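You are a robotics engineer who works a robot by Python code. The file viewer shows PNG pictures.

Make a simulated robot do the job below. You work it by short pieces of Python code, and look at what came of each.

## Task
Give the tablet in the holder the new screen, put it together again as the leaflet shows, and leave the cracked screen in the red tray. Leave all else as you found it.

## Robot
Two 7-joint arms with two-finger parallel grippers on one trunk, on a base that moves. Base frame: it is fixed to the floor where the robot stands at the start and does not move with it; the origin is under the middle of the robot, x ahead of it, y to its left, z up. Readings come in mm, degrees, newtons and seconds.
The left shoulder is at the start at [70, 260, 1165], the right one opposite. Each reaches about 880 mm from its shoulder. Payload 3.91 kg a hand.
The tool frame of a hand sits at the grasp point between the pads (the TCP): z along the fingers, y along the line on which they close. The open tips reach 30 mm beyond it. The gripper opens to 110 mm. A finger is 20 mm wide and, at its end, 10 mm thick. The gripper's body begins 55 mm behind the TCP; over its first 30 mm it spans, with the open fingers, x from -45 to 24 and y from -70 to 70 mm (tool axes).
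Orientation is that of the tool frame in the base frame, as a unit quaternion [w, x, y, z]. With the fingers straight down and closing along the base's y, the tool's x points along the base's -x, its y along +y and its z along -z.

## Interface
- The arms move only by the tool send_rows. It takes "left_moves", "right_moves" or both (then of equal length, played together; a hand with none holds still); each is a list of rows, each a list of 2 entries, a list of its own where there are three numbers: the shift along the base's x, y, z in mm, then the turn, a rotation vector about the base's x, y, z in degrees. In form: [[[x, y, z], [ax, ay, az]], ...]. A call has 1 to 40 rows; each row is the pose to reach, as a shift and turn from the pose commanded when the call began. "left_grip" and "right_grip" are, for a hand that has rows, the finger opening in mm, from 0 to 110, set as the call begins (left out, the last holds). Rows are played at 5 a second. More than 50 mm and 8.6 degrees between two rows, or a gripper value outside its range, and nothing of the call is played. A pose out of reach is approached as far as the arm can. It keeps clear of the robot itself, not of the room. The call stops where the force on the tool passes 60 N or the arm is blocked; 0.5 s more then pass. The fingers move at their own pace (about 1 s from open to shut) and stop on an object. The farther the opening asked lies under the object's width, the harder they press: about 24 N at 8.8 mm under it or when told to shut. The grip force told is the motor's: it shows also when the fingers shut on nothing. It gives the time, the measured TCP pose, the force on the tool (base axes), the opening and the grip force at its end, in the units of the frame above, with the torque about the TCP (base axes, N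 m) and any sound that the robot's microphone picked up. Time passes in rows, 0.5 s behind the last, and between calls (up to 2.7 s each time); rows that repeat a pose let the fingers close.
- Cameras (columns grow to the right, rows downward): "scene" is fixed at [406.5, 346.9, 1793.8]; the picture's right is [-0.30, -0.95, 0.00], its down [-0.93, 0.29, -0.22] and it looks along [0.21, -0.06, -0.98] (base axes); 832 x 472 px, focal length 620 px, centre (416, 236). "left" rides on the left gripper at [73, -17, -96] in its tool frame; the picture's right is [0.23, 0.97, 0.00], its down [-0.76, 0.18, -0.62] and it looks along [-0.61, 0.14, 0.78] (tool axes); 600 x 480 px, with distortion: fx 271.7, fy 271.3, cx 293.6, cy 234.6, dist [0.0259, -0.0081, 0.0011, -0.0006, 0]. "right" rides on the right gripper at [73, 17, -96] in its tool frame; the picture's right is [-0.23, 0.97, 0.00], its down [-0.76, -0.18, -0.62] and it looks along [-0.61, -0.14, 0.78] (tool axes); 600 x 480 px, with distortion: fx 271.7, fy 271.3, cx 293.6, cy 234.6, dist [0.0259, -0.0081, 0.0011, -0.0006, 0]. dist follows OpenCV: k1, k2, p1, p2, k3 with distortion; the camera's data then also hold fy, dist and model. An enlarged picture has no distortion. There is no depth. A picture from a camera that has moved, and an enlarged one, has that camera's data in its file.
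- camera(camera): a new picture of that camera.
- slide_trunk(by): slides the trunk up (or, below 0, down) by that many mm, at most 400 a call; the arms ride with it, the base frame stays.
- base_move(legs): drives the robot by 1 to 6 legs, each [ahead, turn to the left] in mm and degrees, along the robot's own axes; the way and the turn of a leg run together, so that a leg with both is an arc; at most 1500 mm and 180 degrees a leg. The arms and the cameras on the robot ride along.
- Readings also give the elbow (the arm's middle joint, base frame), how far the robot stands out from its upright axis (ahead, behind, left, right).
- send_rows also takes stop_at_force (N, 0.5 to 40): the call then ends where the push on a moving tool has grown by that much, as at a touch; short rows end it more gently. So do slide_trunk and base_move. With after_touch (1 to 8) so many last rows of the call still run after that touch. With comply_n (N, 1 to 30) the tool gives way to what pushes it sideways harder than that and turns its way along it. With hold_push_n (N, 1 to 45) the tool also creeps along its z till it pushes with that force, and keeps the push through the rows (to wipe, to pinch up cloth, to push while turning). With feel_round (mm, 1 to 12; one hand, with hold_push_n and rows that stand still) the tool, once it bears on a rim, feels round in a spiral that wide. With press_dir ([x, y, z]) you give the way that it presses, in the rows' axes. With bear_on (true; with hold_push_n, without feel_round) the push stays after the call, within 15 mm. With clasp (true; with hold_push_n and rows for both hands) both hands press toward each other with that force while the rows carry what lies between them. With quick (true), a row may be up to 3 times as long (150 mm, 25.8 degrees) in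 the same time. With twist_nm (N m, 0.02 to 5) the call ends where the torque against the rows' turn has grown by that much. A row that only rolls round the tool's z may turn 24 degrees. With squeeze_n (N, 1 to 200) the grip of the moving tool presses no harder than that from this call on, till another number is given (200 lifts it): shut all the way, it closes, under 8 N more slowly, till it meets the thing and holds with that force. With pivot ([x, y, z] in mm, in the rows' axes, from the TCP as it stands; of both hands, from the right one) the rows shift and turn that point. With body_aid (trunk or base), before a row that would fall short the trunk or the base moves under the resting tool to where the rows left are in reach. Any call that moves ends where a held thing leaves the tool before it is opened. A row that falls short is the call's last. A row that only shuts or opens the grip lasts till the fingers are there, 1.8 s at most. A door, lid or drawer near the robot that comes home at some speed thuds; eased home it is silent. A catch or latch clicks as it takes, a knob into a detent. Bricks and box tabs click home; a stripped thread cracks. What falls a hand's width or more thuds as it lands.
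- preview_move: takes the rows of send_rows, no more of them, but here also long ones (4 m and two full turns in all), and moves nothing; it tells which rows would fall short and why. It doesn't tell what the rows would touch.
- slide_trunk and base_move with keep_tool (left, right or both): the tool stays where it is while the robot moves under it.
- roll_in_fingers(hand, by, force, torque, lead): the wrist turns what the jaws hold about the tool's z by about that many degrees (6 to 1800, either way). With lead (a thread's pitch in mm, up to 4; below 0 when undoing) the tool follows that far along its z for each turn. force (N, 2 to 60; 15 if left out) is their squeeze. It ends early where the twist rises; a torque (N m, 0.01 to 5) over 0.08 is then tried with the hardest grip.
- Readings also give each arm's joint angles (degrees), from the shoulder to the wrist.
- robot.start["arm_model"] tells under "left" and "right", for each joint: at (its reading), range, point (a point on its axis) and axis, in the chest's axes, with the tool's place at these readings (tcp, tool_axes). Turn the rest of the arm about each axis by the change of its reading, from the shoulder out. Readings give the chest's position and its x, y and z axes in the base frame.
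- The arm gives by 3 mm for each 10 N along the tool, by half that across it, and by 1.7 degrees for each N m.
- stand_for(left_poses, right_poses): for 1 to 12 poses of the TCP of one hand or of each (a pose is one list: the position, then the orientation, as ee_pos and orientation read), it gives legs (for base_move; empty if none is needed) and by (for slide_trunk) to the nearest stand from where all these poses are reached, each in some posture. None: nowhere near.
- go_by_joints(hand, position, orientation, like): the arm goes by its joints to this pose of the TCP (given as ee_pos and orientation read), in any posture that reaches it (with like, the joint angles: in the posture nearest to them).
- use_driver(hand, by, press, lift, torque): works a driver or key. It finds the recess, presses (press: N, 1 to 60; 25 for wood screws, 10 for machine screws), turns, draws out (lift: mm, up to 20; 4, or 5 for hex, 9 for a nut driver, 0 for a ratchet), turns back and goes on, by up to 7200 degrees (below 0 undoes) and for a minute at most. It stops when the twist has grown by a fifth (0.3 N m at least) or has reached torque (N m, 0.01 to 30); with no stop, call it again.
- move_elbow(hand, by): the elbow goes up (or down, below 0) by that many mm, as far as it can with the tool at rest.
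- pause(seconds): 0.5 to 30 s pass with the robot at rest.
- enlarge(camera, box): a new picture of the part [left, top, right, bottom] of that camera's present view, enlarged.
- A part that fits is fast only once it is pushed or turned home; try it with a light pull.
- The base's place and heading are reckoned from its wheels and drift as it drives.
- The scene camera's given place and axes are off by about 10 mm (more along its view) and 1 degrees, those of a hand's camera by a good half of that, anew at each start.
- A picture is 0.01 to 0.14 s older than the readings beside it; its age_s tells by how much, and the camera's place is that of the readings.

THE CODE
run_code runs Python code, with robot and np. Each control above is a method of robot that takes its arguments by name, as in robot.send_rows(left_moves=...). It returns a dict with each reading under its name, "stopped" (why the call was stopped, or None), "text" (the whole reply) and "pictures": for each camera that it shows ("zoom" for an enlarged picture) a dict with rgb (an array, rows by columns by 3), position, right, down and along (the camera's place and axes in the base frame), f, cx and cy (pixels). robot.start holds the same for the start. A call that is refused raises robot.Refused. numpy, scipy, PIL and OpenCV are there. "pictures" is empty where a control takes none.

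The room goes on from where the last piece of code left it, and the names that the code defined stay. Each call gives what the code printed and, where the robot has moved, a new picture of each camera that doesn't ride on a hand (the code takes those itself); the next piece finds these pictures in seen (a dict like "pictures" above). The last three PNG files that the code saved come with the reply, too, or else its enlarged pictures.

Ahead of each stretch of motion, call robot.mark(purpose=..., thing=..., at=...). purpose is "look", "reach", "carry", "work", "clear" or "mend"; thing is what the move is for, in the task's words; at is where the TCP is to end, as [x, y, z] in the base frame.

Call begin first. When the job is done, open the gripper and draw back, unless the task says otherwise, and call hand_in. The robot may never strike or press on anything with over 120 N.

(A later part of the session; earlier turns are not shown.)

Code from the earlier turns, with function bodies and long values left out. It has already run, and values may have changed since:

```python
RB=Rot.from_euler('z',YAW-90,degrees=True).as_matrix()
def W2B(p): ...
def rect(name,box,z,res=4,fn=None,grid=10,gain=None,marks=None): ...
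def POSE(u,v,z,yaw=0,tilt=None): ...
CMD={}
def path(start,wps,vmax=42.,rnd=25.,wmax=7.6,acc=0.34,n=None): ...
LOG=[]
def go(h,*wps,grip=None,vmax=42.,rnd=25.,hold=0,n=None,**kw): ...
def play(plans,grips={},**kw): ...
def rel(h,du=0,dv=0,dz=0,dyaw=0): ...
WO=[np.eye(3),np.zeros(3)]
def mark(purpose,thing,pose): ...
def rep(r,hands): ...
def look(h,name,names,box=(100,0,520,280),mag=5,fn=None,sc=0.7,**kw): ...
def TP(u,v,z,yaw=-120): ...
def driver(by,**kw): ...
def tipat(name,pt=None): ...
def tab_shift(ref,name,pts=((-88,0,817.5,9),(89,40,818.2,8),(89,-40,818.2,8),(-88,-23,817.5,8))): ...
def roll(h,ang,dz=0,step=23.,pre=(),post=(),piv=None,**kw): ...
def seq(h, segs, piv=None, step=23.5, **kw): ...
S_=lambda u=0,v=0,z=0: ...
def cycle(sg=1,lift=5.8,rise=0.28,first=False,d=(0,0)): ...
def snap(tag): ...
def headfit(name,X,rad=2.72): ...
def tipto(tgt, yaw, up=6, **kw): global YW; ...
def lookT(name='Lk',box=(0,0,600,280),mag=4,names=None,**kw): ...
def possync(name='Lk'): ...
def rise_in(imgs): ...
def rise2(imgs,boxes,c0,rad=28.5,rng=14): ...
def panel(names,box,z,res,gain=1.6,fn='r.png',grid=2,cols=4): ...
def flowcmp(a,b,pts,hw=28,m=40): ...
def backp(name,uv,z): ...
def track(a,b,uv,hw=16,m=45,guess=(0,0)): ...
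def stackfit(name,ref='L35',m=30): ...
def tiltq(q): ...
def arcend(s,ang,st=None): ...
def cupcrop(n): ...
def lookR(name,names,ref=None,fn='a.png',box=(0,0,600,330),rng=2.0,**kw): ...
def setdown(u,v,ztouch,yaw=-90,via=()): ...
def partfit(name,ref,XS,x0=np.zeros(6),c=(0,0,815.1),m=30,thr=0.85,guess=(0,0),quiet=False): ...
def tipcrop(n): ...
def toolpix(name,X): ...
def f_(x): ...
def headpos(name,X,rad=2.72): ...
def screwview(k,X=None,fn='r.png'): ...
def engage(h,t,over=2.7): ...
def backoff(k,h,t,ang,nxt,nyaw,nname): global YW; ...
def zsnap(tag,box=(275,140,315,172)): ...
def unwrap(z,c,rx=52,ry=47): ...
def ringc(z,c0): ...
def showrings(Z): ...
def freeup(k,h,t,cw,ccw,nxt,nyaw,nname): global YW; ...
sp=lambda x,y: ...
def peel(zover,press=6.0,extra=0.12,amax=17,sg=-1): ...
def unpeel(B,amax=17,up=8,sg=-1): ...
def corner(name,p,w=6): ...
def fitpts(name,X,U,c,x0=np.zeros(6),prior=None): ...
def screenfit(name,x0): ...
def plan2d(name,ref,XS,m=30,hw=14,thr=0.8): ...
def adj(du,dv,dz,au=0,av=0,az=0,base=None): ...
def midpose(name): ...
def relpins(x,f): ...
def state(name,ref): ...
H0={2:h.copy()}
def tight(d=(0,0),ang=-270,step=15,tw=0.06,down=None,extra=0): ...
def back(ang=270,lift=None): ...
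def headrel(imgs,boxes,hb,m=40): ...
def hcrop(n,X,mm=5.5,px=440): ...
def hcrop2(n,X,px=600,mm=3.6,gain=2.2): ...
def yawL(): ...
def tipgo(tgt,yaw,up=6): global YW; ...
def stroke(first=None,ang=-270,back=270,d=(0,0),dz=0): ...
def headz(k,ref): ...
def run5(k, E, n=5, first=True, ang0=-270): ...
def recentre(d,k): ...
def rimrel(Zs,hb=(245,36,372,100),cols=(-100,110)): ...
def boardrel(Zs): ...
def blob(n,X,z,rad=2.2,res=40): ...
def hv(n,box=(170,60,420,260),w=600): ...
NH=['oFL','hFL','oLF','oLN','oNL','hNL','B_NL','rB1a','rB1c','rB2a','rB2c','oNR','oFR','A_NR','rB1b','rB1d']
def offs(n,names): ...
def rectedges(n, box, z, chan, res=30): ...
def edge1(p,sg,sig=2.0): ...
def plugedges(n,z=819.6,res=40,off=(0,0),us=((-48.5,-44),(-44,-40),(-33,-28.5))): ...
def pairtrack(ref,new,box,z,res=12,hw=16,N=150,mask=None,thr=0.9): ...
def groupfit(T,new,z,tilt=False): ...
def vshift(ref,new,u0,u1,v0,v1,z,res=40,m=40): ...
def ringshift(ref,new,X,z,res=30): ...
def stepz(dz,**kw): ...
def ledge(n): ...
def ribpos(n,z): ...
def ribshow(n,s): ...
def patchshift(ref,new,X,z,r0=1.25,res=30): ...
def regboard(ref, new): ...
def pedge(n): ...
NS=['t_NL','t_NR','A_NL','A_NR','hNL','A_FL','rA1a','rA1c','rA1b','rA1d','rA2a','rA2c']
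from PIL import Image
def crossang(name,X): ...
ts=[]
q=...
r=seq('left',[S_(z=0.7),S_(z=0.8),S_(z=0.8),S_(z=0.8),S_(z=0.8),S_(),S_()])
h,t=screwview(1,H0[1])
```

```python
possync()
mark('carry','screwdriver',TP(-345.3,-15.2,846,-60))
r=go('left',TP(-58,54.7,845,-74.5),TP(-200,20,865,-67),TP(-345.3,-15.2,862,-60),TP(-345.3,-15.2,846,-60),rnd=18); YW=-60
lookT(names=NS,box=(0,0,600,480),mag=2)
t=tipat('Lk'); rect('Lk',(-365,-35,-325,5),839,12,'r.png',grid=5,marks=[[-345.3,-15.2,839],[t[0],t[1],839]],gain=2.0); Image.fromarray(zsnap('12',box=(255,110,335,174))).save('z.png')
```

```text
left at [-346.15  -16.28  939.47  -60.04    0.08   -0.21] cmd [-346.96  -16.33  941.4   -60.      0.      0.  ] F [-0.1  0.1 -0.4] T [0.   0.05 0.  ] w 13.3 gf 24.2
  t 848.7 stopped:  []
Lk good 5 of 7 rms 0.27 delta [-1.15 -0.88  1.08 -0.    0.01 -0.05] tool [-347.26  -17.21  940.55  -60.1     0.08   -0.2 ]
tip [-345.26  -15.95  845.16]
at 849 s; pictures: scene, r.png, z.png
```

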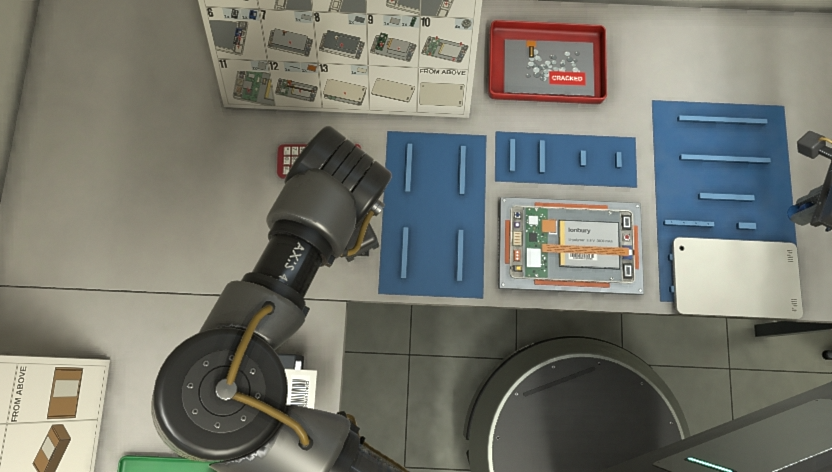

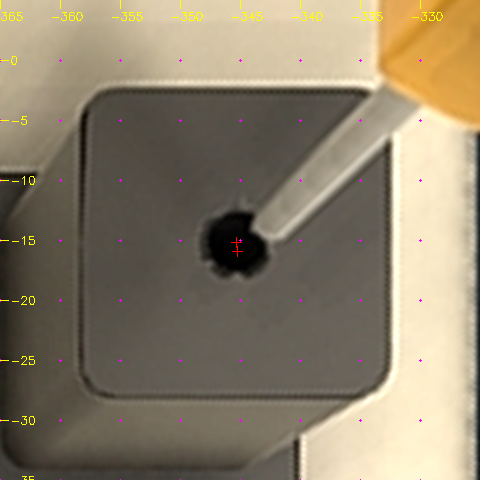

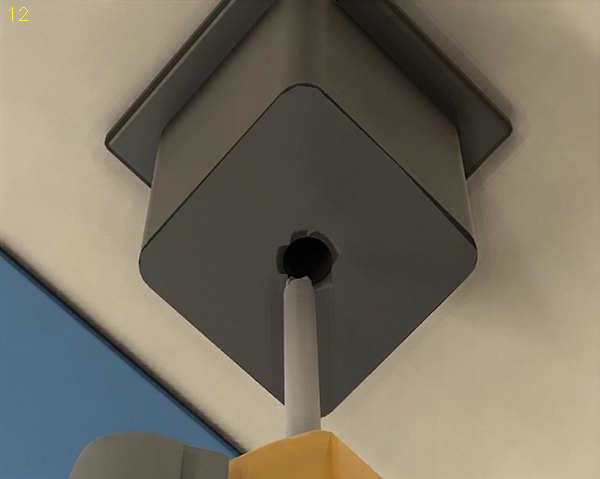

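```python
mark('carry','screwdriver',POSE(-346.7,-16.1,895,-60))
ps=[rel('left',0,0.7,-2),rel('left',0,0.75,-6)]+[rel('left',0.4*s,0.75+0.25*s,-6-36*s) for s in np.linspace(0,1,9)[1:]]+[rel('left',0.4,1.0,z) for z in(-43.5,-44.5,-45.5,-46.3)]
r=play({'left':ps},{},stop_at_force=4)
P=look('left','Lk',NS,box=(0,0,600,480),mag=2,tol=4,prior=(3,3,3,.12,.12,.3)); Image.fromarray(zsnap('13',box=(235,110,355,206))).save('z.png')
```

```text
left at [-345.44  -14.64  894.35  -60.      0.18   -0.2 ] cmd [-346.56  -15.33  895.1   -60.      0.      0.  ] F [ 0.1 -0.1  0.6] T [-0.02 -0.06  0.03] w 13.3 gf 24.3
  t 851.8 stopped:  []
Lk good 4 of 7 rms 0.45 delta [-0.46 -1.25  0.28 -0.01  0.04  0.17] tool [-346.12  -15.75  894.58  -59.84    0.17   -0.16]
at 852 s; pictures: scene, z.png
```

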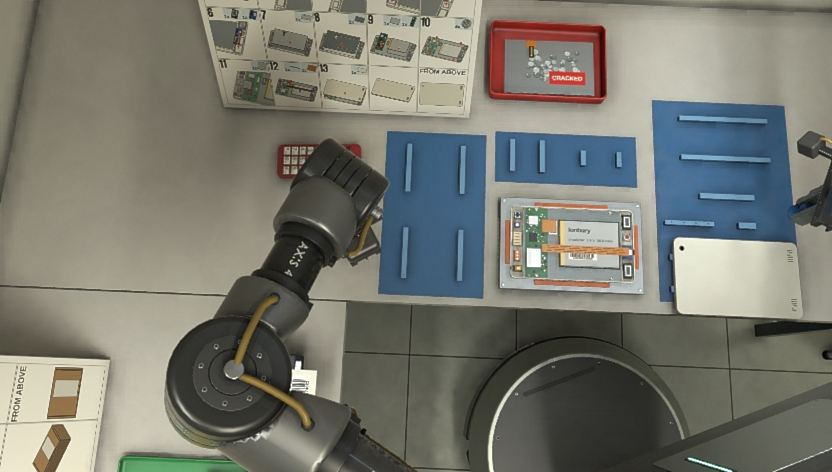

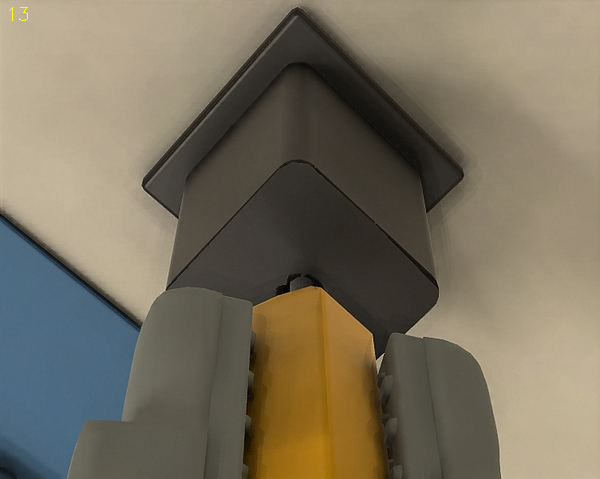

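```python
mark('clear','screwdriver',rel('left',48,28,0))
ps=[CMD['left']]*3+path(CMD['left'],[rel('left',48,28,0)],vmax=20)
r=play({'left':ps},{'left':31})
mark('reach','orange plug',POSE(-38.4,27,858,-90))
r=go('left',POSE(-170,20,895,-75),POSE(-38.4,27,880,-90),POSE(-38.4,27,858,-90),grip=2,rnd=25)
P=look('left','Lp',NH,mag=5,box=(120,0,480,288),tol=4,prior=(3,3,3,.12,.12,.3))
ledge('Lp'); rect('Lp',(-75,-25,-15,45),819.6,10,'r.png',grid=10)
```

```text
left at [-298.27   12.08  894.22  -59.97    0.08   -0.16] cmd [-298.56   12.67  895.1   -60.      0.      0.  ] F [-0.3  0.2 -0.5] T [ 0.01  0.   -0.01] w 31.4 gf 0.1
  t 854.1 stopped:  []
left at [-39.51  26.89 857.25 -89.74  -0.01  -0.12] cmd [-38.4  27.  858.  -90.    0.    0. ] F [-0.1 -0.1  0.2] T [ 0.02 -0.02 -0.02] w 0.1 gf 17.0
  t 856.4 stopped:  []
Lp good 6 of 6 rms 0.78 delta [ 0.81 -0.21 -0.69  0.2   0.05  0.04] tool [-38.79  27.07 856.56 -89.7    0.19  -0.07]
Lp [(-49.74, 52), (-49.44, 77)] left-chip 6.6 far-chip -5.94
at 856 s; pictures: scene, r.png
```

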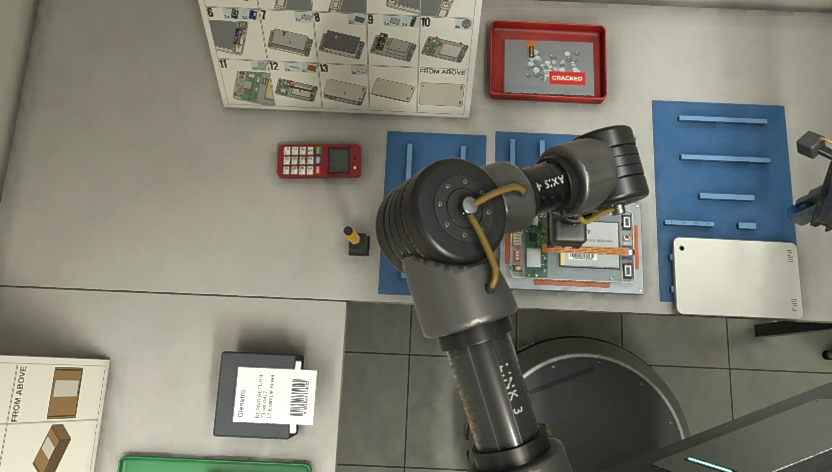

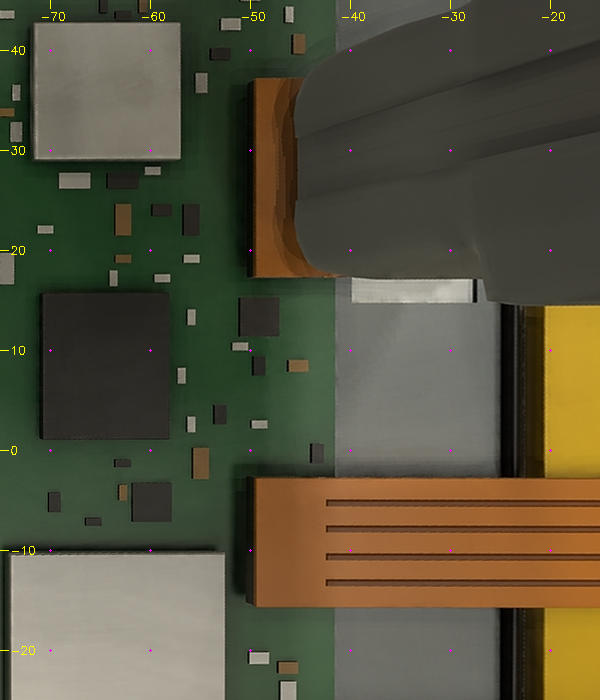

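```python
mark('work','orange plug',POSE(-38.3,27,849.6,-90))
ps=[rel('left',0.3,0,-2),rel('left',0.5,0,-4),rel('left',0.5,0,-5.2),rel('left',0.5,0,-5.7),rel('left',0.5,0,-6.0),rel('left',0.5,0,-6.0),rel('left',0.5,0,-6.0)]
r=play({'left':ps},{}); print(r.get('left_mean force'),r.get('heard'))
P=look('left','Lp',NH,mag=5,box=(120,0,480,288),tol=4,prior=(3,3,3,.12,.12,.3))
```

```text
left at [-37.7   27.65 851.31 -89.74   0.04  -0.08] cmd [-37.9  27.  852.  -90.    0.    0. ] F [ 0.4 -0.4 -0.5] T [ 0.   -0.01  0.  ] w 0.1 gf 17.6
  t 858.0 stopped:  []
[0.03, -0.47, -0.02] None
Lp good 5 of 6 rms 0.61 delta [-0.18 -0.74  0.33  0.01 -0.05  0.01] tool [-37.8   26.93 851.71 -89.73   0.05  -0.13]
at 858 s; pictures: scene, 5012_zoom.png, 5013_zoom.png, 5014_zoom.png
```

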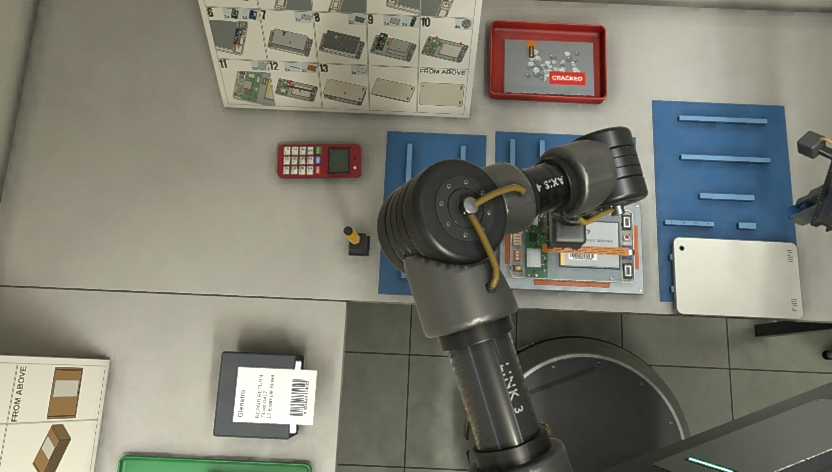

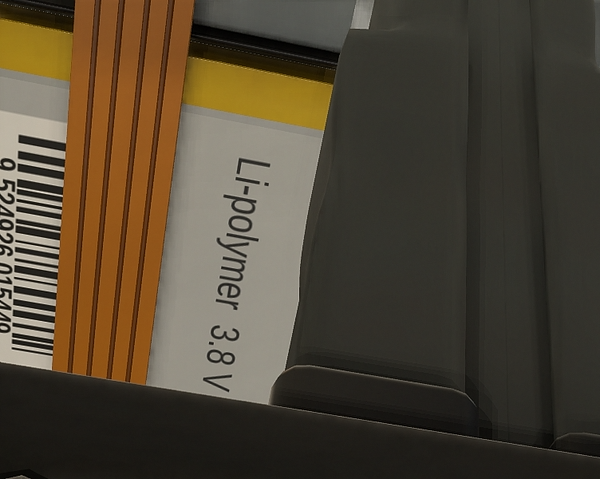

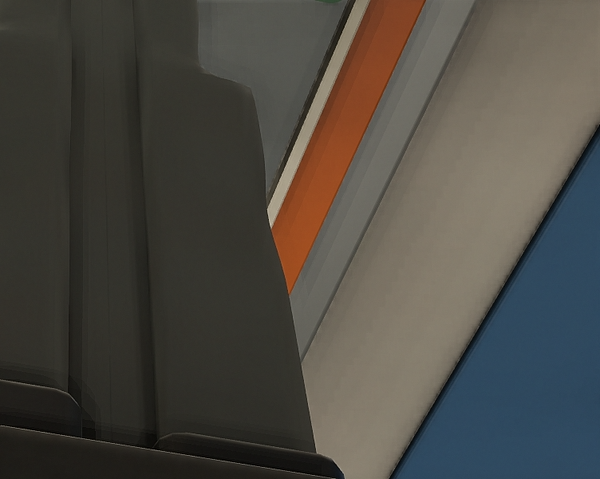

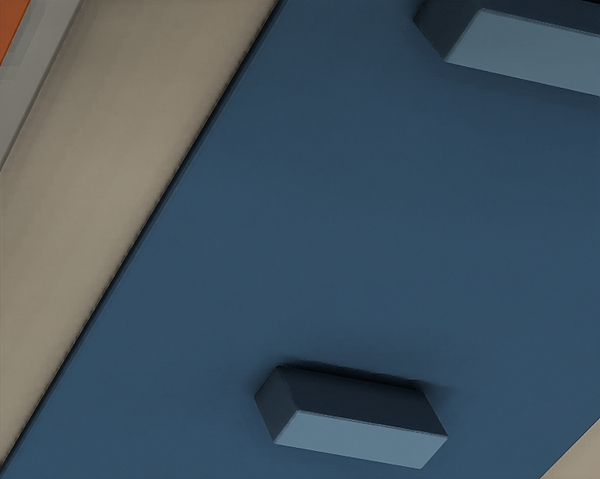

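```python
r,f=stepz(-1.7)
for i in range(4):
    if r.get('heard') or f[2]>6: break
    r,f=stepz(-0.45)
print(r.get('heard'))
P=look('left','Lp',NH,mag=5,box=(120,0,480,288),tol=4,prior=(3,3,3,.12,.12,.3)); rect('Lp',(-75,-25,-15,45),819.6,8,'r.png',grid=10)
```

```text
left at [-37.67  26.43 849.61 -89.73   0.03  -0.16] cmd [-37.9  27.  850.3 -90.    0.    0. ] F [0.2 0.1 0.2] T [ 0.01 -0.02 -0.05] w 0.1 gf 17.4
  t 858.7 stopped:  []
    mean [-0.08 -0.16 -0.63] None
left at [-37.66  26.42 849.61 -89.74   0.02  -0.16] cmd [-37.9   27.   849.85 -90.     0.     0.  ] F [-0.6  0.4  0.1] T [ 0.    0.   -0.01] w 0.1 gf 17.2
  t 859.5 stopped:  []
    mean [ 0.36 -0.02 -0.1 ] None
left at [-37.21  28.08 849.16 -89.75   0.12  -0.18] cmd [-37.9  27.  849.4 -90.    0.    0. ] F [-0.7  2.4  2. ] T [ 0.08 -0.01  0.  ] w 0.1 gf 17.4
  t 860.2 stopped:  ['heard: snap']
    mean [0.14 1.56 2.19] snap
snap
Lp good 5 of 6 rms 0.53 delta [-0.43 -0.84  0.74  0.03 -0.05  0.04] tool [-37.57  27.34 849.98 -89.71   0.15  -0.23]
at 860 s; pictures: scene, r.png
```

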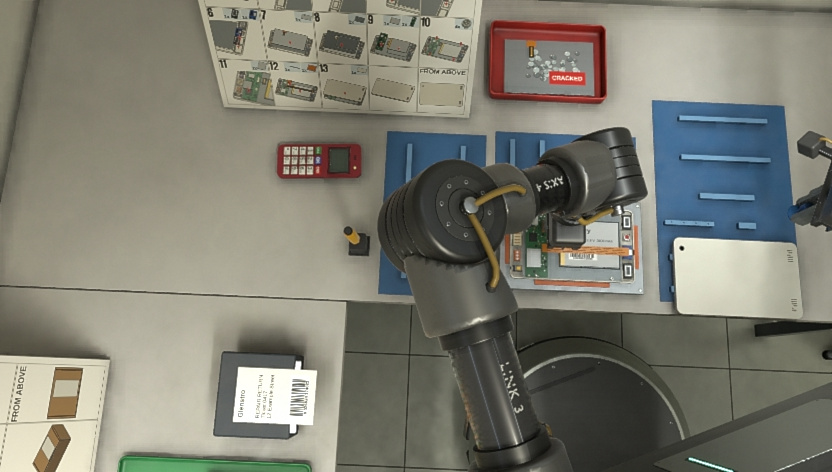

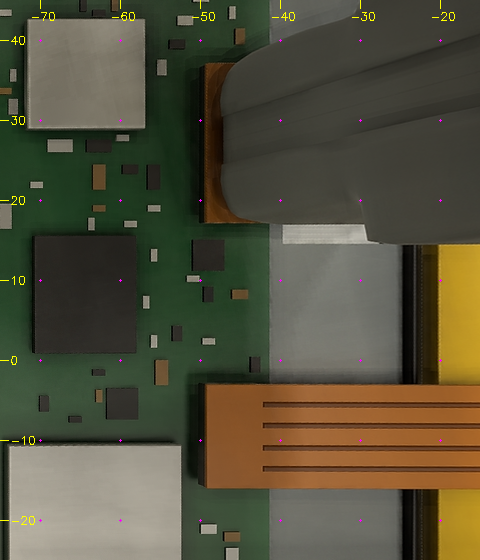

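```python
mark('clear','orange plug',POSE(-37.9,27,858,-90))
r=play({'left':[rel('left',0,0,z) for z in(0.5,1,1.6,2.6,4.5,7,8.6)]},{}); print(r.get('heard'))
P=look('left','Lp',NH,mag=5,box=(120,0,480,288),tol=4,prior=(3,3,3,.12,.12,.3)); ledge('Lp'); ribpos('Lp',820.1); rect('Lp',(-75,-25,-15,45),819.6,10,'r.png',grid=10)
```

```text
left at [-37.95  26.54 857.29 -89.77  -0.01  -0.15] cmd [-37.9  27.  858.  -90.    0.    0. ] F [0.8 0.3 0.1] T [-0.01 -0.    0.  ] w 0.1 gf 17.0
  t 861.9 stopped:  ['heard: pop']
pop
Lp good 6 of 6 rms 0.77 delta [ 0.04 -0.96 -0.95  0.46  0.16  0.05] tool [-38.2   26.39 856.28 -89.73   0.45   0.01]
Lp [(-50.11, 48), (-49.84, 73)] left-chip 6.35 far-chip -6.37
Lp left -50.02 far -2.78 far at u20 -2.96 shield edge -52.29
at 862 s; pictures: scene, r.png
```

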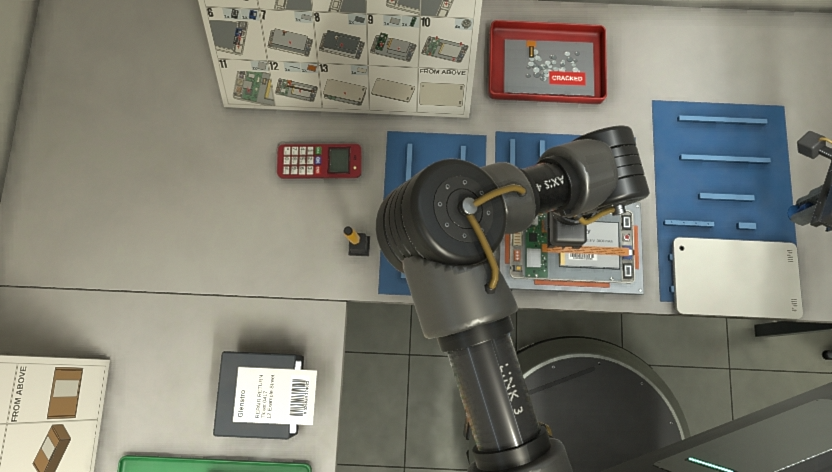

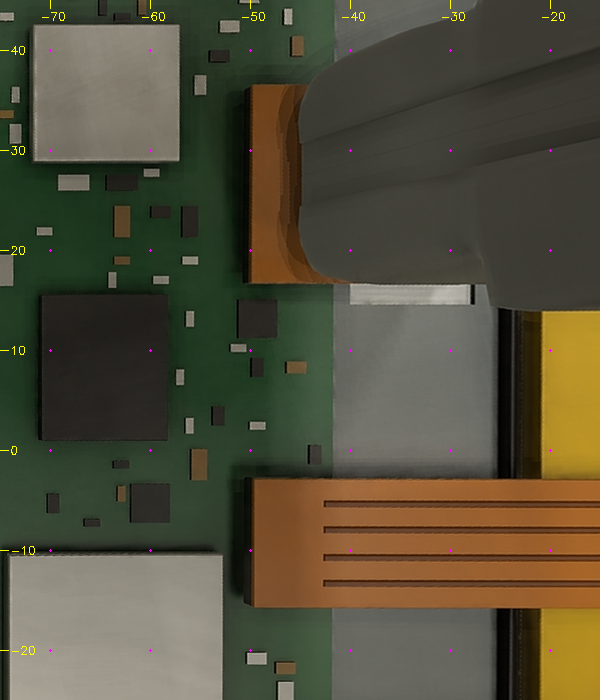

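```python
def brief(i):
    a,kw,r=LOG[i]
    if isinstance(a,dict):
        s=''
        for k in('left_moves','right_moves'):
            if k in a:
                m=a[k]; last=RB.T@WO[0]@np.array(m[-1][0]); s+=f" {k[0]} n={len(m)} last={last.round(2)} rot={np.round(m[-1][1],1)} g={a.get(k[:-6]+'_grip')}"
    else: s=f' seq n={len(a)} {a[-1]}'
    f=r.get('left_mean force',r.get('left_ft_force')); 
    f=(RB.T@WO[0]@np.array(f)).round(1) if f is not None else None
    p=r.get('left_ee_pos'); 
    pp=W2B(WO[0]@np.array(p)+WO[1]).round(1) if p is not None else None
    return f"{i} t={r.get('time',r.get('t'))}{s} {kw} st={str(r.get('stopped'))[:20]} heard={r.get('heard')} F={f} p={pp}"
print(LOG[-1][2].keys())
for i in range(len(LOG)):
    if LOG[i][2].get('heard'): print(brief(i))
```

```text
dict_keys(['stopped', 'text', 'clock', 'left_ee_pos', 'left_orientation', 'left_ft_force', 'left_ft_torque', 'left_grip_width', 'left_gripper_force', 'left_joint angles', 'left_elbow', 'right_ee_pos', 'right_orientation', 'right_ft_force', 'right_ft_torque', 'right_grip_width', 'right_gripper_force', 'right_joint angles', 'right_elbow', "left joints allow a turn about the tool's z of", 'trunk travel left (down, up)', 'robot x, y, heading', 'stands out', 'chest position', 'chest axes', 'heard'])
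23 t=None r n=4 last=[2. 0. 7.] rot=[0. 0. 0.] g=None {} st=None heard=pop F=[-37.3  -1.1   4.5] p=[-119.4    0.2  842.4]
39 t=None l n=3 last=[0.  0.  2.5] rot=[0. 0. 0.] g=None {} st=None heard=pop F=[ 0.1 -0.3 -0.4] p=[-35.1  -9.  851.4]
46 t=None l n=4 last=[0. 0. 0.] rot=[0. 0. 0.] g=0 {'squeeze_n': 18} st=None heard=pop F=[ 0.  -0.   0.4] p=[-39.2  27.7 849.5]
238 t=None l n=6 last=[ 0.03 -0.2  -5.6 ] rot=[0. 0. 0.] g=None {} st=None heard=snap F=[-0.9 -0.2  7.9] p=[-36.5  27.2 848.7]
239 t=None l n=1 last=[0.  0.  2.7] rot=[0. 0. 0.] g=None {} st=None heard=pop F=[-0.6 -0.5  0. ] p=[-36.5  27.3 848.8]
241 t=None l n=8 last=[-0.43  0.27 -7.3 ] rot=[-0.1  0.   0. ] g=3 {} st=None heard=snap F=[-0.5 -0.6  8.6] p=[-37.7  28.9 850.9]
242 t=None l n=3 last=[ 0.  0. 12.] rot=[0. 0. 0.] g=None {} st=None heard=pop F=[-0.3 -0.7 -0.5] p=[-38.7  27.2 860.2]
244 t=None l n=3 last=[ 0.    0.   -1.42] rot=[0. 0. 0.] g=None {} st=None heard=snap F=[-0.4 -0.4  2.9] p=[-37.9  28.  850.7]
254 t=None l n=6 last=[-0.5  -0.15 -2.8 ] rot=[ 0.   0.  -0.1] g=None {} st=None heard=pop F=[-0.   0.2  0.9] p=[-33.   -9.3 848.7]
258 t=None l n=3 last=[ 0.   0.  -0.6] rot=[0. 0. 0.] g=None {} st=None heard=snap F=[-0.4  0.5  1.2] p=[-34.   -9.  853.4]
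261 t=None l n=3 last=[ 0.    0.   -1.38] rot=[0. 0. 0.] g=None {} st=None heard=snap F=[-0.4  0.2  1.8] p=[-38.   28.7 851.4]
262 t=None l n=7 last=[0. 0. 8.] rot=[0. 0. 0.] g=None {} st=None heard=pop F=[-0.1 -0.8 -0.1] p=[-37.   27.9 859.8]
265 t=None l n=6 last=[ 0.    0.   -3.38] rot=[0. 0. 0.] g=None {} st=None heard=snap F=[0.1 0.6 0.3] p=[-37.3  26.6 851. ]
268 t=None l n=5 last=[ 0.    0.   -2.53] rot=[0. 0. 0.] g=None {} st=None heard=pop F=[ 0.1 -0.  -0.1] p=[-37.1 -32.7 848.1]
292 t=None l n=3 last=[ 0.    0.   -0.45] rot=[0. 0. 0.] g=None {} st=None heard=snap F=[0.1 1.6 2.2] p=[-36.1  28.9 851.3]
293 t=None l n=7 last=[0.  0.  8.6] rot=[0. 0. 0.] g=None {} st=None heard=pop F=[0.8 0.3 0.1] p=[-37.6  27.6 857.9]
at 862 s; pictures: none, as the robot has not moved
```

```python
for i in list(range(34,52))+list(range(232,274))+list(range(287,len(LOG))):
    print(brief(i).replace('t=None',''),LOG[i][2]['clock'], 'w',LOG[i][2].get('left_grip_width'))
print(LOG[292][2]['text'])
print(LOG[293][2]['text'][-600:])
```

```text
ped in row 6 (le heard=None F=[ 0.5 -0.3  0.6] p=[-225.2   60.4  831.5] 92.4 w 19.7
232  l n=2 last=[0. 0. 0.] rot=[0. 0. 0.] g=29 {} s heard=None F=[-0.1 -0.   0.4] p=[-345.5  -15.1  895.2] 766.3 w 29.3
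233  l n=8 last=[122.23  76.64 -55.37] rot=[ -0.1   0.  -29.8] g=None {} s heard=None F=[0.6 0.2 0.1] p=[-224.3   62.2  841. ] 768.4 w 29.3
234  l n=3 last=[-0.05 -0.1  -8.07] rot=[-0.1 -0.2  0.3] g=None {} s heard=None F=[0.5 0.3 2. ] p=[-222.3   60.9  833. ] 769.3 w 29.4
235  l n=4 last=[0.  0.  0.6] rot=[0. 0. 0.] g=0 {'squeeze_n': 18} s heard=None F=[0.2 0.3 0.2] p=[-222.2   60.7  833. ] 770.9 w 19.6
236  l n=9 last=[184.97 -33.6   21.82] rot=[ 0.   0.1 -0.4] g=None {} s heard=None F=[-0.1 -0.   0.4] p=[-38.1  27.5 853.8] 773.1 w 19.6
237  l n=3 last=[ 0.48 -0.03 -2.8 ] rot=[ 0.1 -0.  -0.1] g=None {} s heard=None F=[-0.7  0.8  0.6] p=[-37.9  28.1 851.6] 773.9 w 19.6
238  l n=6 last=[ 0.03 -0.2  -5.6 ] rot=[0. 0. 0.] g=None {} s heard=snap F=[-0.9 -0.2  7.9] p=[-36.5  27.2 848.7] 775.2 w 19.6
239  l n=1 last=[0.  0.  2.7] rot=[0. 0. 0.] g=None {} s heard=pop F=[-0.6 -0.5  0. ] p=[-36.5  27.3 848.8] 775.6 w 19.6
240  l n=4 last=[0. 0. 7.] rot=[0. 0. 0.] g=24.5 {} s heard=None F=[ 0.4 -0.9  0.5] p=[-36.3  27.4 855.9] 777.4 w 24.6
241  l n=8 last=[-0.43  0.27 -7.3 ] rot=[-0.1  0.   0. ] g=3 {} s heard=snap F=[-0.5 -0.6  8.6] p=[-37.7  28.9 850.9] 779.1 w 3.4
242  l n=3 last=[ 0.  0. 12.] rot=[0. 0. 0.] g=None {} s heard=pop F=[-0.3 -0.7 -0.5] p=[-38.7  27.2 860.2] 780.1 w 3.4
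243  l n=4 last=[ 0.25  0.74 -8.69] rot=[-0.1  0.1  0. ] g=None {} s heard=None F=[-0.8  0.5  0.4] p=[-38.1  27.8 851.2] 781.2 w 3.4
244  l n=3 last=[ 0.    0.   -1.42] rot=[0. 0. 0.] g=None {} s heard=snap F=[-0.4 -0.4  2.9] p=[-37.9  28.  850.7] 781.9 w 3.4
245  l n=3 last=[0.  0.  0.4] rot=[0. 0. 0.] g=None {} s heard=None F=[-0.6 -0.6  3.4] p=[-37.9  28.  850.7] 782.6 w 3.4
246  l n=3 last=[0.  0.  0.4] rot=[0. 0. 0.] g=None {} s heard=None F=[-0.2 -0.5  3.2] p=[-37.9  28.  850.7] 783.3 w 3.4
247  l n=3 last=[0.  0.  0.4] rot=[0. 0. 0.] g=None {} s heard=None F=[-0.2 -0.6  0.4] p=[-37.9  28.  850.8] 784.0 w 3.4
248  l n=3 last=[0.  0.  0.4] rot=[0. 0. 0.] g=None {} s heard=None F=[-0.3 -0.3  0.6] p=[-37.9  28.1 850.8] 784.7 w 3.4
249  l n=6 last=[0. 0. 7.] rot=[0. 0. 0.] g=None {} s heard=None F=[-0.4  0.4 -1.2] p=[-37.1  27.9 859.8] 786.2 w 3.4
250  l n=10 last=[-250.83   82.73  -12.26] rot=[-0.1  0.   0.1] g=22 {} s heard=None F=[1.1 0.4 0. ] p=[-288.6  111.7  847.2] 788.6 w 22.3
251  l n=3 last=[ 1.34  0.18 -7.37] rot=[ 0.1 -0.1  0. ] g=None {} s heard=None F=[ 0.  -0.3 -0.2] p=[-287.4  111.3  838.3] 789.5 w 22.3
252  l n=4 last=[0. 0. 0.] rot=[0. 0. 0.] g=0 {'squeeze_n': 18} s heard=None F=[ 0.  -0.1 -0. ] p=[-286.6  112.2  840.4] 791.1 w 12.3
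253  l n=11 last=[ 254.55 -120.49   12.49] rot=[ 0.1 -0.2  0. ] g=None {} s heard=None F=[ 0.4  0.8 -0.4] p=[-32.3  -8.9 851.6] 793.8 w 12.3
254  l n=6 last=[-0.5  -0.15 -2.8 ] rot=[ 0.   0.  -0.1] g=None {} s heard=pop F=[-0.   0.2  0.9] p=[-33.   -9.3 848.7] 795.1 w 12.3
255  l n=4 last=[0.  0.  6.5] rot=[0. 0. 0.] g=18 {} s heard=None F=[-1.  -0.4 -0.8] p=[-33.4  -8.4 856.3] 796.6 w 18.4
256  l n=4 last=[-1.36 -0.2  -2.49] rot=[0. 0. 0.] g=3 {} s heard=None F=[-0.1  0.1  0. ] p=[-34.4  -9.5 853.6] 798.0 w 8.0
257  l n=3 last=[ 0.   0.  -0.9] rot=[0. 0. 0.] g=None {} s heard=None F=[0.  0.3 0.1] p=[-34.3  -9.1 853.2] 798.9 w 2.1
258  l n=3 last=[ 0.   0.  -0.6] rot=[0. 0. 0.] g=None {} s heard=snap F=[-0.4  0.5  1.2] p=[-34.   -9.  853.4] 799.6 w 2.1
259  l n=7 last=[0. 0. 8.] rot=[0. 0. 0.] g=None {} s heard=None F=[-0.   0.3  0.1] p=[-35.1  -8.8 859.2] 801.4 w 2.1
260  l n=5 last=[-3.12 36.55 -6.78] rot=[ 0.  -0.  -0.1] g=None {} s heard=None F=[-0.6  0.1  0.2] p=[-37.   27.7 851.3] 802.8 w 2.1
261  l n=3 last=[ 0.    0.   -1.38] rot=[0. 0. 0.] g=None {} s heard=snap F=[-0.4  0.2  1.8] p=[-38.   28.7 851.4] 803.6 w 2.1
262  l n=7 last=[0. 0. 8.] rot=[0. 0. 0.] g=None {} s heard=pop F=[-0.1 -0.8 -0.1] p=[-37.   27.9 859.8] 805.5 w 2.1
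263  l n=4 last=[ 0.   -0.3  -6.89] rot=[0. 0. 0.] g=None {} s heard=None F=[ 0.5 -0.7  0.5] p=[-37.6  26.8 853.6] 806.5 w 2.1
264  l n=11 last=[-0.    0.3   2.27] rot=[0. 0. 0.] g=None {} s heard=None F=[ 0.  -0.1  0.3] p=[-37.   27.7 854. ] 809.0 w 2.1
265  l n=6 last=[ 0.    0.   -3.38] rot=[0. 0. 0.] g=None {} s heard=snap F=[0.1 0.6 0.3] p=[-37.3  26.6 851. ] 810.2 w 2.1
266  l n=6 last=[0. 0. 8.] rot=[0. 0. 0.] g=None {} s heard=None F=[-0.6  0.2 -0.5] p=[-36.1  28.  859.5] 811.8 w 2.1
267  l n=5 last=[ -1.23 -60.02  -8.88] rot=[-0.1  0.  -0. ] g=None {} s heard=None F=[-0.2  0.3  0.3] p=[-37.4 -33.9 850.2] 813.1 w 2.1
268  l n=5 last=[ 0.    0.   -2.53] rot=[0. 0. 0.] g=None {} s heard=pop F=[ 0.1 -0.  -0.1] p=[-37.1 -32.7 848.1] 814.2 w 2.1
269  l n=3 last=[ 0.  0. 14.] rot=[0. 0. 0.] g=None {} s heard=None F=[ 0.1  0.9 -1. ] p=[-37.7 -34.1 862.5] 815.4 w 2.1
270  l n=10 last=[-275.02   36.7    35.1 ] rot=[ 0.   0.  30.1] g=32 {'squeeze_n': 200} s heard=None F=[ 0.4 -0.5 -0.2] p=[-312.7    3.6  897. ] 817.9 w 32.1
271  l n=5 last=[-30.84 -17.76  -1.13] rot=[-0.1 -0.   0.1] g=None {} s heard=None F=[-0.7 -0.2  0.6] p=[-345.1  -12.9  896.2] 819.1 w 32.1
272  l n=5 last=[0. 0. 0.] rot=[0. 0. 0.] g=0 {'squeeze_n': 200} s heard=None F=[-0.2 -0.2  0.3] p=[-345.1  -12.9  896.1] 820.7 w 13.3
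273  l n=20 last=[287.72 -37.98  22.74] rot=[  -0.     0.  -124.9] g=None {'quick': True} s heard=None F=[ 0.5 -0.2 -0.6] p=[-57.3 -52.  918.3] 825.0 w 13.3
287  l n=8 last=[48. 28.  0.] rot=[0. 0. 0.] g=31 {} s heard=None F=[-0.3  0.2 -0.5] p=[-297.9   12.4  895.3] 854.1 w 31.4
288  l n=9 last=[260.16  14.33 -37.1 ] rot=[  0.   0. -30.] g=2 {} s heard=None F=[-0.1 -0.1  0.2] p=[-37.3  27.4 858.3] 856.4 w 0.1
289  l n=7 last=[ 0.5  0.  -6. ] rot=[0. 0. 0.] g=None {} s heard=None F=[ 0.4  0.2 -0. ] p=[-35.7  27.4 853.3] 858.0 w 0.1
290  l n=3 last=[ 0.   0.  -1.7] rot=[0. 0. 0.] g=None {} s heard=None F=[-0.1 -0.2 -0.6] p=[-36.2  29.  851.5] 858.7 w 0.1
291  l n=3 last=[ 0.    0.   -0.45] rot=[0. 0. 0.] g=None {} s heard=None F=[ 0.4 -0.  -0.1] p=[-36.2  28.9 851.5] 859.5 w 0.1
292  l n=3 last=[ 0.    0.   -0.45] rot=[0. 0. 0.] g=None {} s heard=snap F=[0.1 1.6 2.2] p=[-36.1  28.9 851.3] 860.2 w 0.1
293  l n=7 last=[0.  0.  8.6] rot=[0. 0. 0.] g=None {} s heard=pop F=[0.8 0.3 0.1] p=[-37.6  27.6 857.9] 861.9 w 0.1
clock: 860.2
left_ee_pos: [570.0, 68.6, 851.3]
left_orientation: [0.002, 0.815, 0.58, -0.001]
left_ft_force: [2.5, -0.1, 2.0]
left_mean force: [1.42, -0.65, 2.19]
left_ft_torque: [-0.04, -0.07, 0.0]
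left_grip_width: 0.1
left_gripper_force: 17.4
left_joint angles: [98.6, 3.8, -115.0, 101.5, -64.2, 3.6, 75.0]
left_elbow: [540.6, 280.6, 1215.8]
right_ee_pos: [466.5, -271.1, 934.9]
right_orientation: [-0.002, 0.914, 0.405, -0.007]
right_ft_force: [-0.1, -0.5, -0.3]
right_mean force: [-0.18, 0.13, -0.15]
right_ft_torque: [0.0, -0.01, 0.03]
right_grip_width: 16.6
right_gripper_force: 24.1
right_joint angles: [130.6, 35.1, -146.6, 143.6, -46.9, -0.8, -43.9]
right_elbow: [457.6, -440.7, 1360.5]
left joints allow a turn about the tool's z of: [260.0, -100.0]
trunk travel left (down, up): [-682.0, 258.0]
robot x, y, heading: [108.0, 3.7, 2.6]
stands out: [526.0, 284.0, 331.0, 544.0]
chest position: [105.8, 4.8, 1173.4]
chest axes: [[0.9989, 0.0459, -0.0002], [-0.0459, 0.9989, 0.0002], [0.0002, -0.0002, 1.0]]
heard: snap
ht_orientation: [-0.002, 0.914, 0.405, -0.007]
right_ft_force: [-0.5, -0.3, -0.4]
right_ft_torque: [-0.01, 0.0, -0.02]
right_grip_width: 16.6
right_gripper_force: 24.0
right_joint angles: [130.6, 35.1, -146.6, 143.6, -46.9, -0.8, -43.9]
right_elbow: [457.6, -440.7, 1360.5]
left joints allow a turn about the tool's z of: [260.0, -100.0]
trunk travel left (down, up): [-682.0, 258.0]
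robot x, y, heading: [108.0, 3.7, 2.6]
stands out: [526.0, 284.0, 331.0, 544.0]
chest position: [105.7, 4.8, 1173.4]
chest axes: [[0.9989, 0.046, -0.0001], [-0.046, 0.9989, 0.0001], [0.0001, -0.0001, 1.0]]
heard: pop
at 862 s; pictures: none, as the robot has not moved
```

```python
mark('mend','orange plug',POSE(-37.9,27,849.75,-90))
ps=[rel('left',0,0,z) for z in(-2.5,-5,-6.5,-7.3,-7.85,-8.25,-8.25,-8.25,-8.25)]
r=play({'left':ps},{}); f=RB.T@WO[0]@np.array(r['left_mean force']); print(f.round(2),r.get('heard'))
P=look('left','Lp',NH,mag=5,box=(120,0,480,288),tol=4,prior=(3,3,3,.12,.12,.3)); ledge('Lp'); rect('Lp',(-75,-25,-15,45),819.6,8,'r.png',grid=10)
```

```text
left at [-38.05  26.99 850.27 -89.75  -0.06  -0.15] cmd [-37.9   27.   849.75 -90.     0.     0.  ] F [0.8 0.6 0.6] T [-0.01 -0.03 -0.01] w 0.1 gf 17.1
  t 863.8 stopped:  []
[0.49 0.26 0.31] None
Lp good 5 of 6 rms 0.61 delta [-0.42  0.59 -0.22  0.03 -0.05  0.02] tool [-38.38  27.65 850.12 -89.72  -0.03  -0.2 ]
Lp [(-49.74, 59)] left-chip 6.51 far-chip -6.38
at 864 s; pictures: scene, r.png
```

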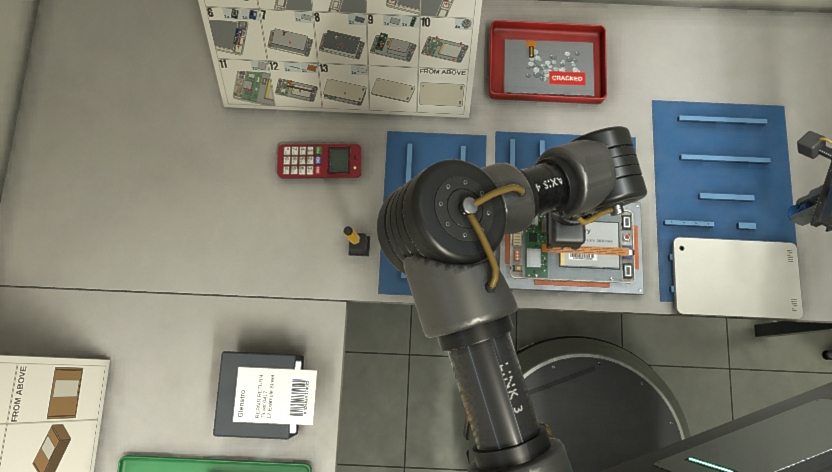

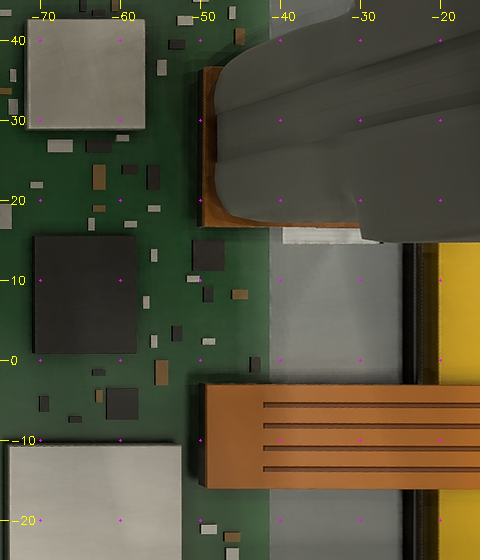

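```python
ps=[rel('left',0.15,0.25,-0.2)]+[rel('left',0.25,0.4,-0.35)]*4
r=play({'left':ps},{}); f=RB.T@WO[0]@np.array(r['left_mean force']); print(f.round(2),r.get('heard'))
P=look('left','Lp',NH,mag=5,box=(120,0,480,288),tol=4,prior=(3,3,3,.12,.12,.3)); ledge('Lp'); rect('Lp',(-75,-25,-15,45),819.6,8,'r.png',grid=10)
```

```text
left at [-37.73  27.52 850.12 -89.74   0.01  -0.17] cmd [-37.65  27.4  849.4  -90.     0.     0.  ] F [-0.2  0.8  1.7] T [ 0.04 -0.04 -0.02] w 0.1 gf 17.6
  t 864.9 stopped:  ['heard: snap']
[0.18 0.78 2.49] snap
Lp good 6 of 6 rms 0.56 delta [-0.61  0.7   0.05 -0.09 -0.13  0.06] tool [-38.14  28.14 850.31 -89.68  -0.09  -0.3 ]
Lp [(-49.36, 54)] left-chip 6.78 far-chip -5.95
at 865 s; pictures: scene, r.png
```

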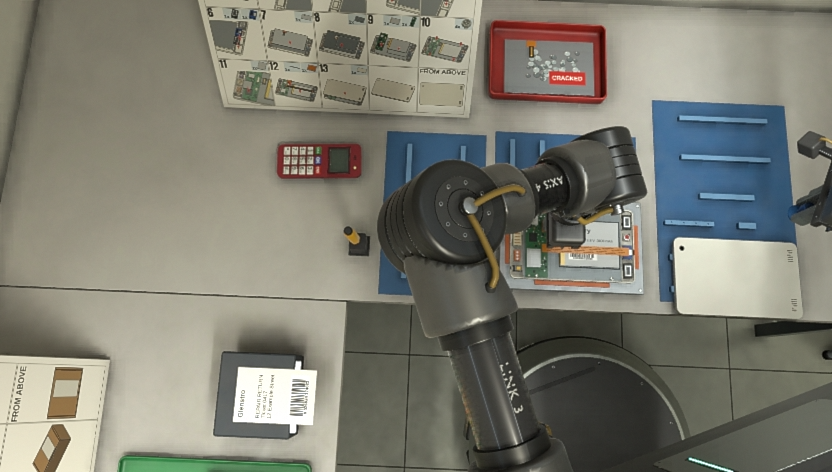

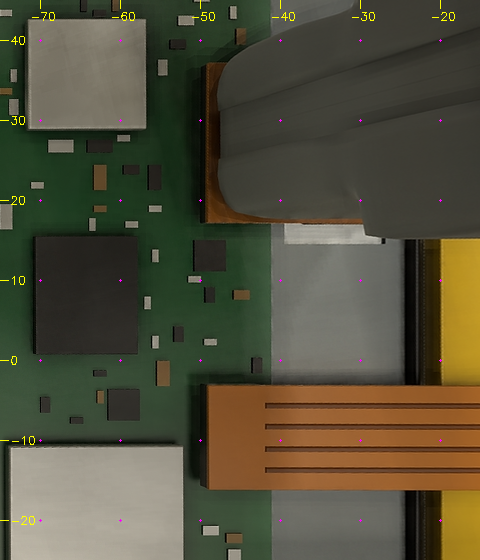

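```python
mark('clear','orange plug',POSE(-37.3,28,858,-90))
def stepd(d):
    q=rel('left',*d); r=play({'left':[q]*3},{}); f=RB.T@WO[0]@np.array(r['left_mean force']); print('    mean',f.round(2),r.get('heard')); return r,f
r,f=stepd((0.1,0.2,0.45))
for i in range(3):
    if r.get('heard') or f[2]<0.7: break
    r,f=stepd((float(np.clip(0.05+f[0]*0.12,-.2,.2)),float(np.clip(0.08+f[1]*0.12,-.2,.25)),0.4))
if not r.get('heard') and f[2]<0.9:
    r=play({'left':[rel('left',0.15,0.2,0.8),rel('left',0.2,0.25,2.5),rel('left',0.2,0.25,5),rel('left',0.2,0.25,7.5)]},{}); print(r.get('heard'))
P=look('left','Lp',NH,mag=5,box=(120,0,480,288),tol=4,prior=(3,3,3,.12,.12,.3)); ledge('Lp'); ribpos('Lp',820.1); rect('Lp',(-75,-25,-15,45),819.6,8,'r.png',grid=10)
```

```text
left at [-37.72  26.73 850.28 -89.74  -0.03  -0.15] cmd [-37.55  27.6  849.85 -90.     0.     0.  ] F [-0.4  0.2  0.9] T [ 0.03 -0.01  0.  ] w 0.1 gf 17.4
  t 865.6 stopped:  ['heard: pop']
    mean [0.08 0.94 1.58] pop
Lp good 5 of 6 rms 0.57 delta [-0.46  0.57 -0.21  0.03 -0.05  0.01] tool [-38.09  27.36 850.15 -89.74   0.    -0.2 ]
Lp [(-49.46, 54)] left-chip 6.81 far-chip -6.1
Lp left -49.6 far -3.12 far at u20 -3.32 shield edge -51.83
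at 866 s; pictures: scene, r.png
```

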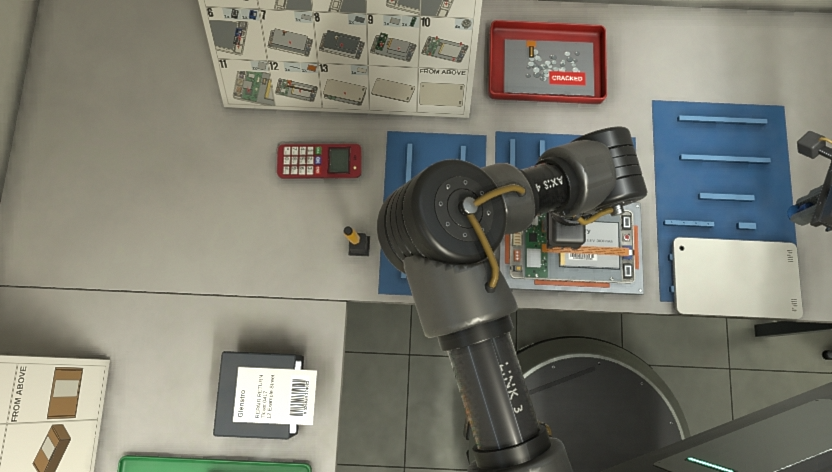

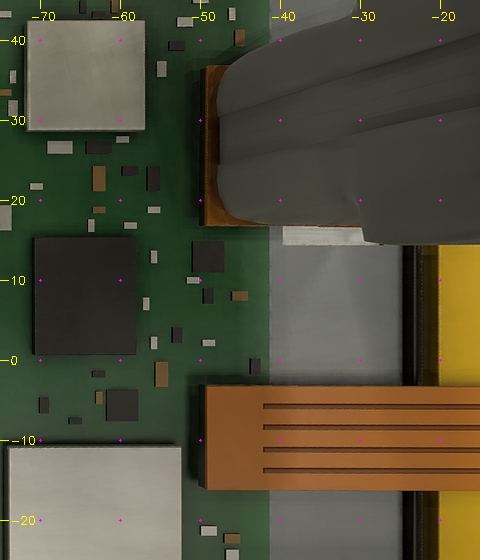

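```python
def trunk(by,**kw):
    r=robot.slide_trunk(by=by,**kw); LOG.append(({'trunk':by},kw,{k:v for k,v in r.items() if k!='pictures'}))
    for h_ in('left','right'): CMD[h_]=(CMD[h_][0]+np.array([0,0,by]),CMD[h_][1])
    rep(r,['left']); print('   chest',r['chest position'],r['left_joint angles'],r.get('heard')); return r
mark('mend','orange plug',POSE(-37.55,27.6,849.4,-90))
try:
    r=trunk(-0.5)
except robot.Refused as e: print('refused',e)
print(r['text'][:300])
```

```text
left at [-37.69  26.63 850.17 -89.73  -0.04  -0.15] cmd [-37.55  27.6  849.35 -90.     0.     0.  ] F [-0.7  1.   4. ] T [ 0.01  0.   -0.01] w 0.1 gf 17.5
  t 866.1 stopped:  []
   chest [105.4, 4.9, 1173.4] [98.4, 3.8, -114.8, 101.3, -64.4, 3.7, 74.7] None
clock: 866.1
left_ee_pos: [569.4, 70.4, 852.0]
left_orientation: [0.001, 0.815, 0.58, -0.002]
left_ft_force: [1.2, 0.3, 4.0]
left_ft_torque: [0.0, -0.01, -0.01]
left_grip_width: 0.1
left_gripper_force: 17.5
left_joint angles: [98.4, 3.8, -114.8, 101.3, -64.4, 3.7, 74.7]
left_elbow: [540.7, 282.0, 12
at 866 s; pictures: scene
```

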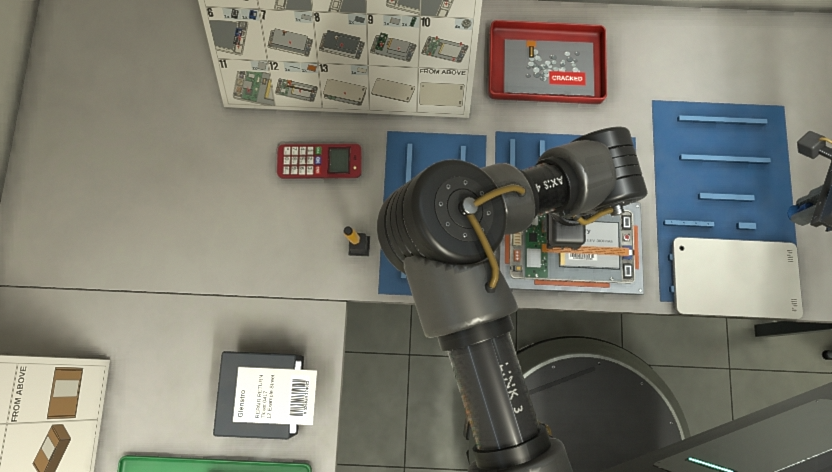

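```python
q=robot.pause(seconds=0.6); print(q.get('heard'),(RB.T@WO[0]@np.array(q['left_mean force'])).round(2),q['chest position'],q['left_joint angles'],q['trunk travel left (down, up)'])
for i in range(288,len(LOG)): r_=LOG[i][2]; print(i,r_['chest position'],r_['left_joint angles'],r_['left_ee_pos'],r_['left_elbow'],r_.get('heard'))
P=look('left','Lp',NH,mag=5,box=(120,0,480,288),tol=4,prior=(3,3,3,.12,.12,.3)); ledge('Lp'); ribpos('Lp',820.1); rect('Lp',(-75,-25,-15,45),819.6,8,'r.png',grid=10)
```

```text
None [-0.25 -0.18  3.15] [105.5, 4.8, 1173.4] [98.4, 3.8, -114.8, 101.3, -64.5, 3.7, 74.7] [-682.0, 258.0]
288 [105.8, 5.2, 1173.4] [99.4, 3.9, -114.7, 101.8, -64.5, 4.5, 75.1] [569.0, 70.2, 858.3] [541.9, 280.4, 1223.9] None
289 [105.7, 4.9, 1173.4] [98.8, 3.8, -114.9, 101.5, -64.3, 3.9, 75.0] [568.5, 68.7, 853.3] [540.3, 283.8, 1219.1] None
290 [105.8, 4.8, 1173.4] [98.6, 3.7, -115.0, 101.3, -64.2, 3.8, 74.9] [570.2, 68.7, 851.5] [540.9, 282.8, 1219.4] None
291 [105.8, 4.8, 1173.4] [98.6, 3.7, -115.0, 101.3, -64.2, 3.8, 74.9] [570.1, 68.7, 851.5] [540.9, 282.8, 1219.4] None
292 [105.8, 4.8, 1173.4] [98.6, 3.8, -115.0, 101.5, -64.2, 3.6, 75.0] [570.0, 68.6, 851.3] [540.6, 280.6, 1215.8] snap
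293 [105.7, 4.8, 1173.4] [99.3, 4.0, -114.5, 102.0, -64.7, 4.4, 75.2] [569.3, 70.5, 857.9] [543.2, 284.2, 1223.2] pop
294 [105.8, 4.8, 1173.4] [98.5, 3.8, -114.9, 101.3, -64.4, 3.8, 74.7] [569.8, 70.5, 852.1] [540.7, 282.0, 1216.6] None
295 [105.6, 4.8, 1173.4] [98.4, 3.8, -114.9, 101.2, -64.4, 3.7, 74.6] [570.1, 70.1, 851.9] [540.7, 282.0, 1216.6] snap
296 [105.8, 4.8, 1173.3] [98.5, 3.8, -114.8, 101.4, -64.4, 3.7, 74.8] [569.5, 70.3, 852.0] [540.7, 282.0, 1216.6] pop
297 [105.4, 4.9, 1173.4] [98.4, 3.8, -114.8, 101.3, -64.4, 3.7, 74.7] [569.4, 70.4, 852.0] [540.7, 282.0, 1216.6] None
Lp good 6 of 6 rms 1.32 delta [-0.44  0.6   0.01 -0.05 -0.11  0.12] tool [-38.02  27.36 850.31 -89.62  -0.1   -0.26]
Lp [(-49.26, 58)] left-chip 6.85 far-chip -6.25
Lp left -49.31 far -3.12 far at u20 -3.18 shield edge -51.52
at 867 s; pictures: scene, r.png
```

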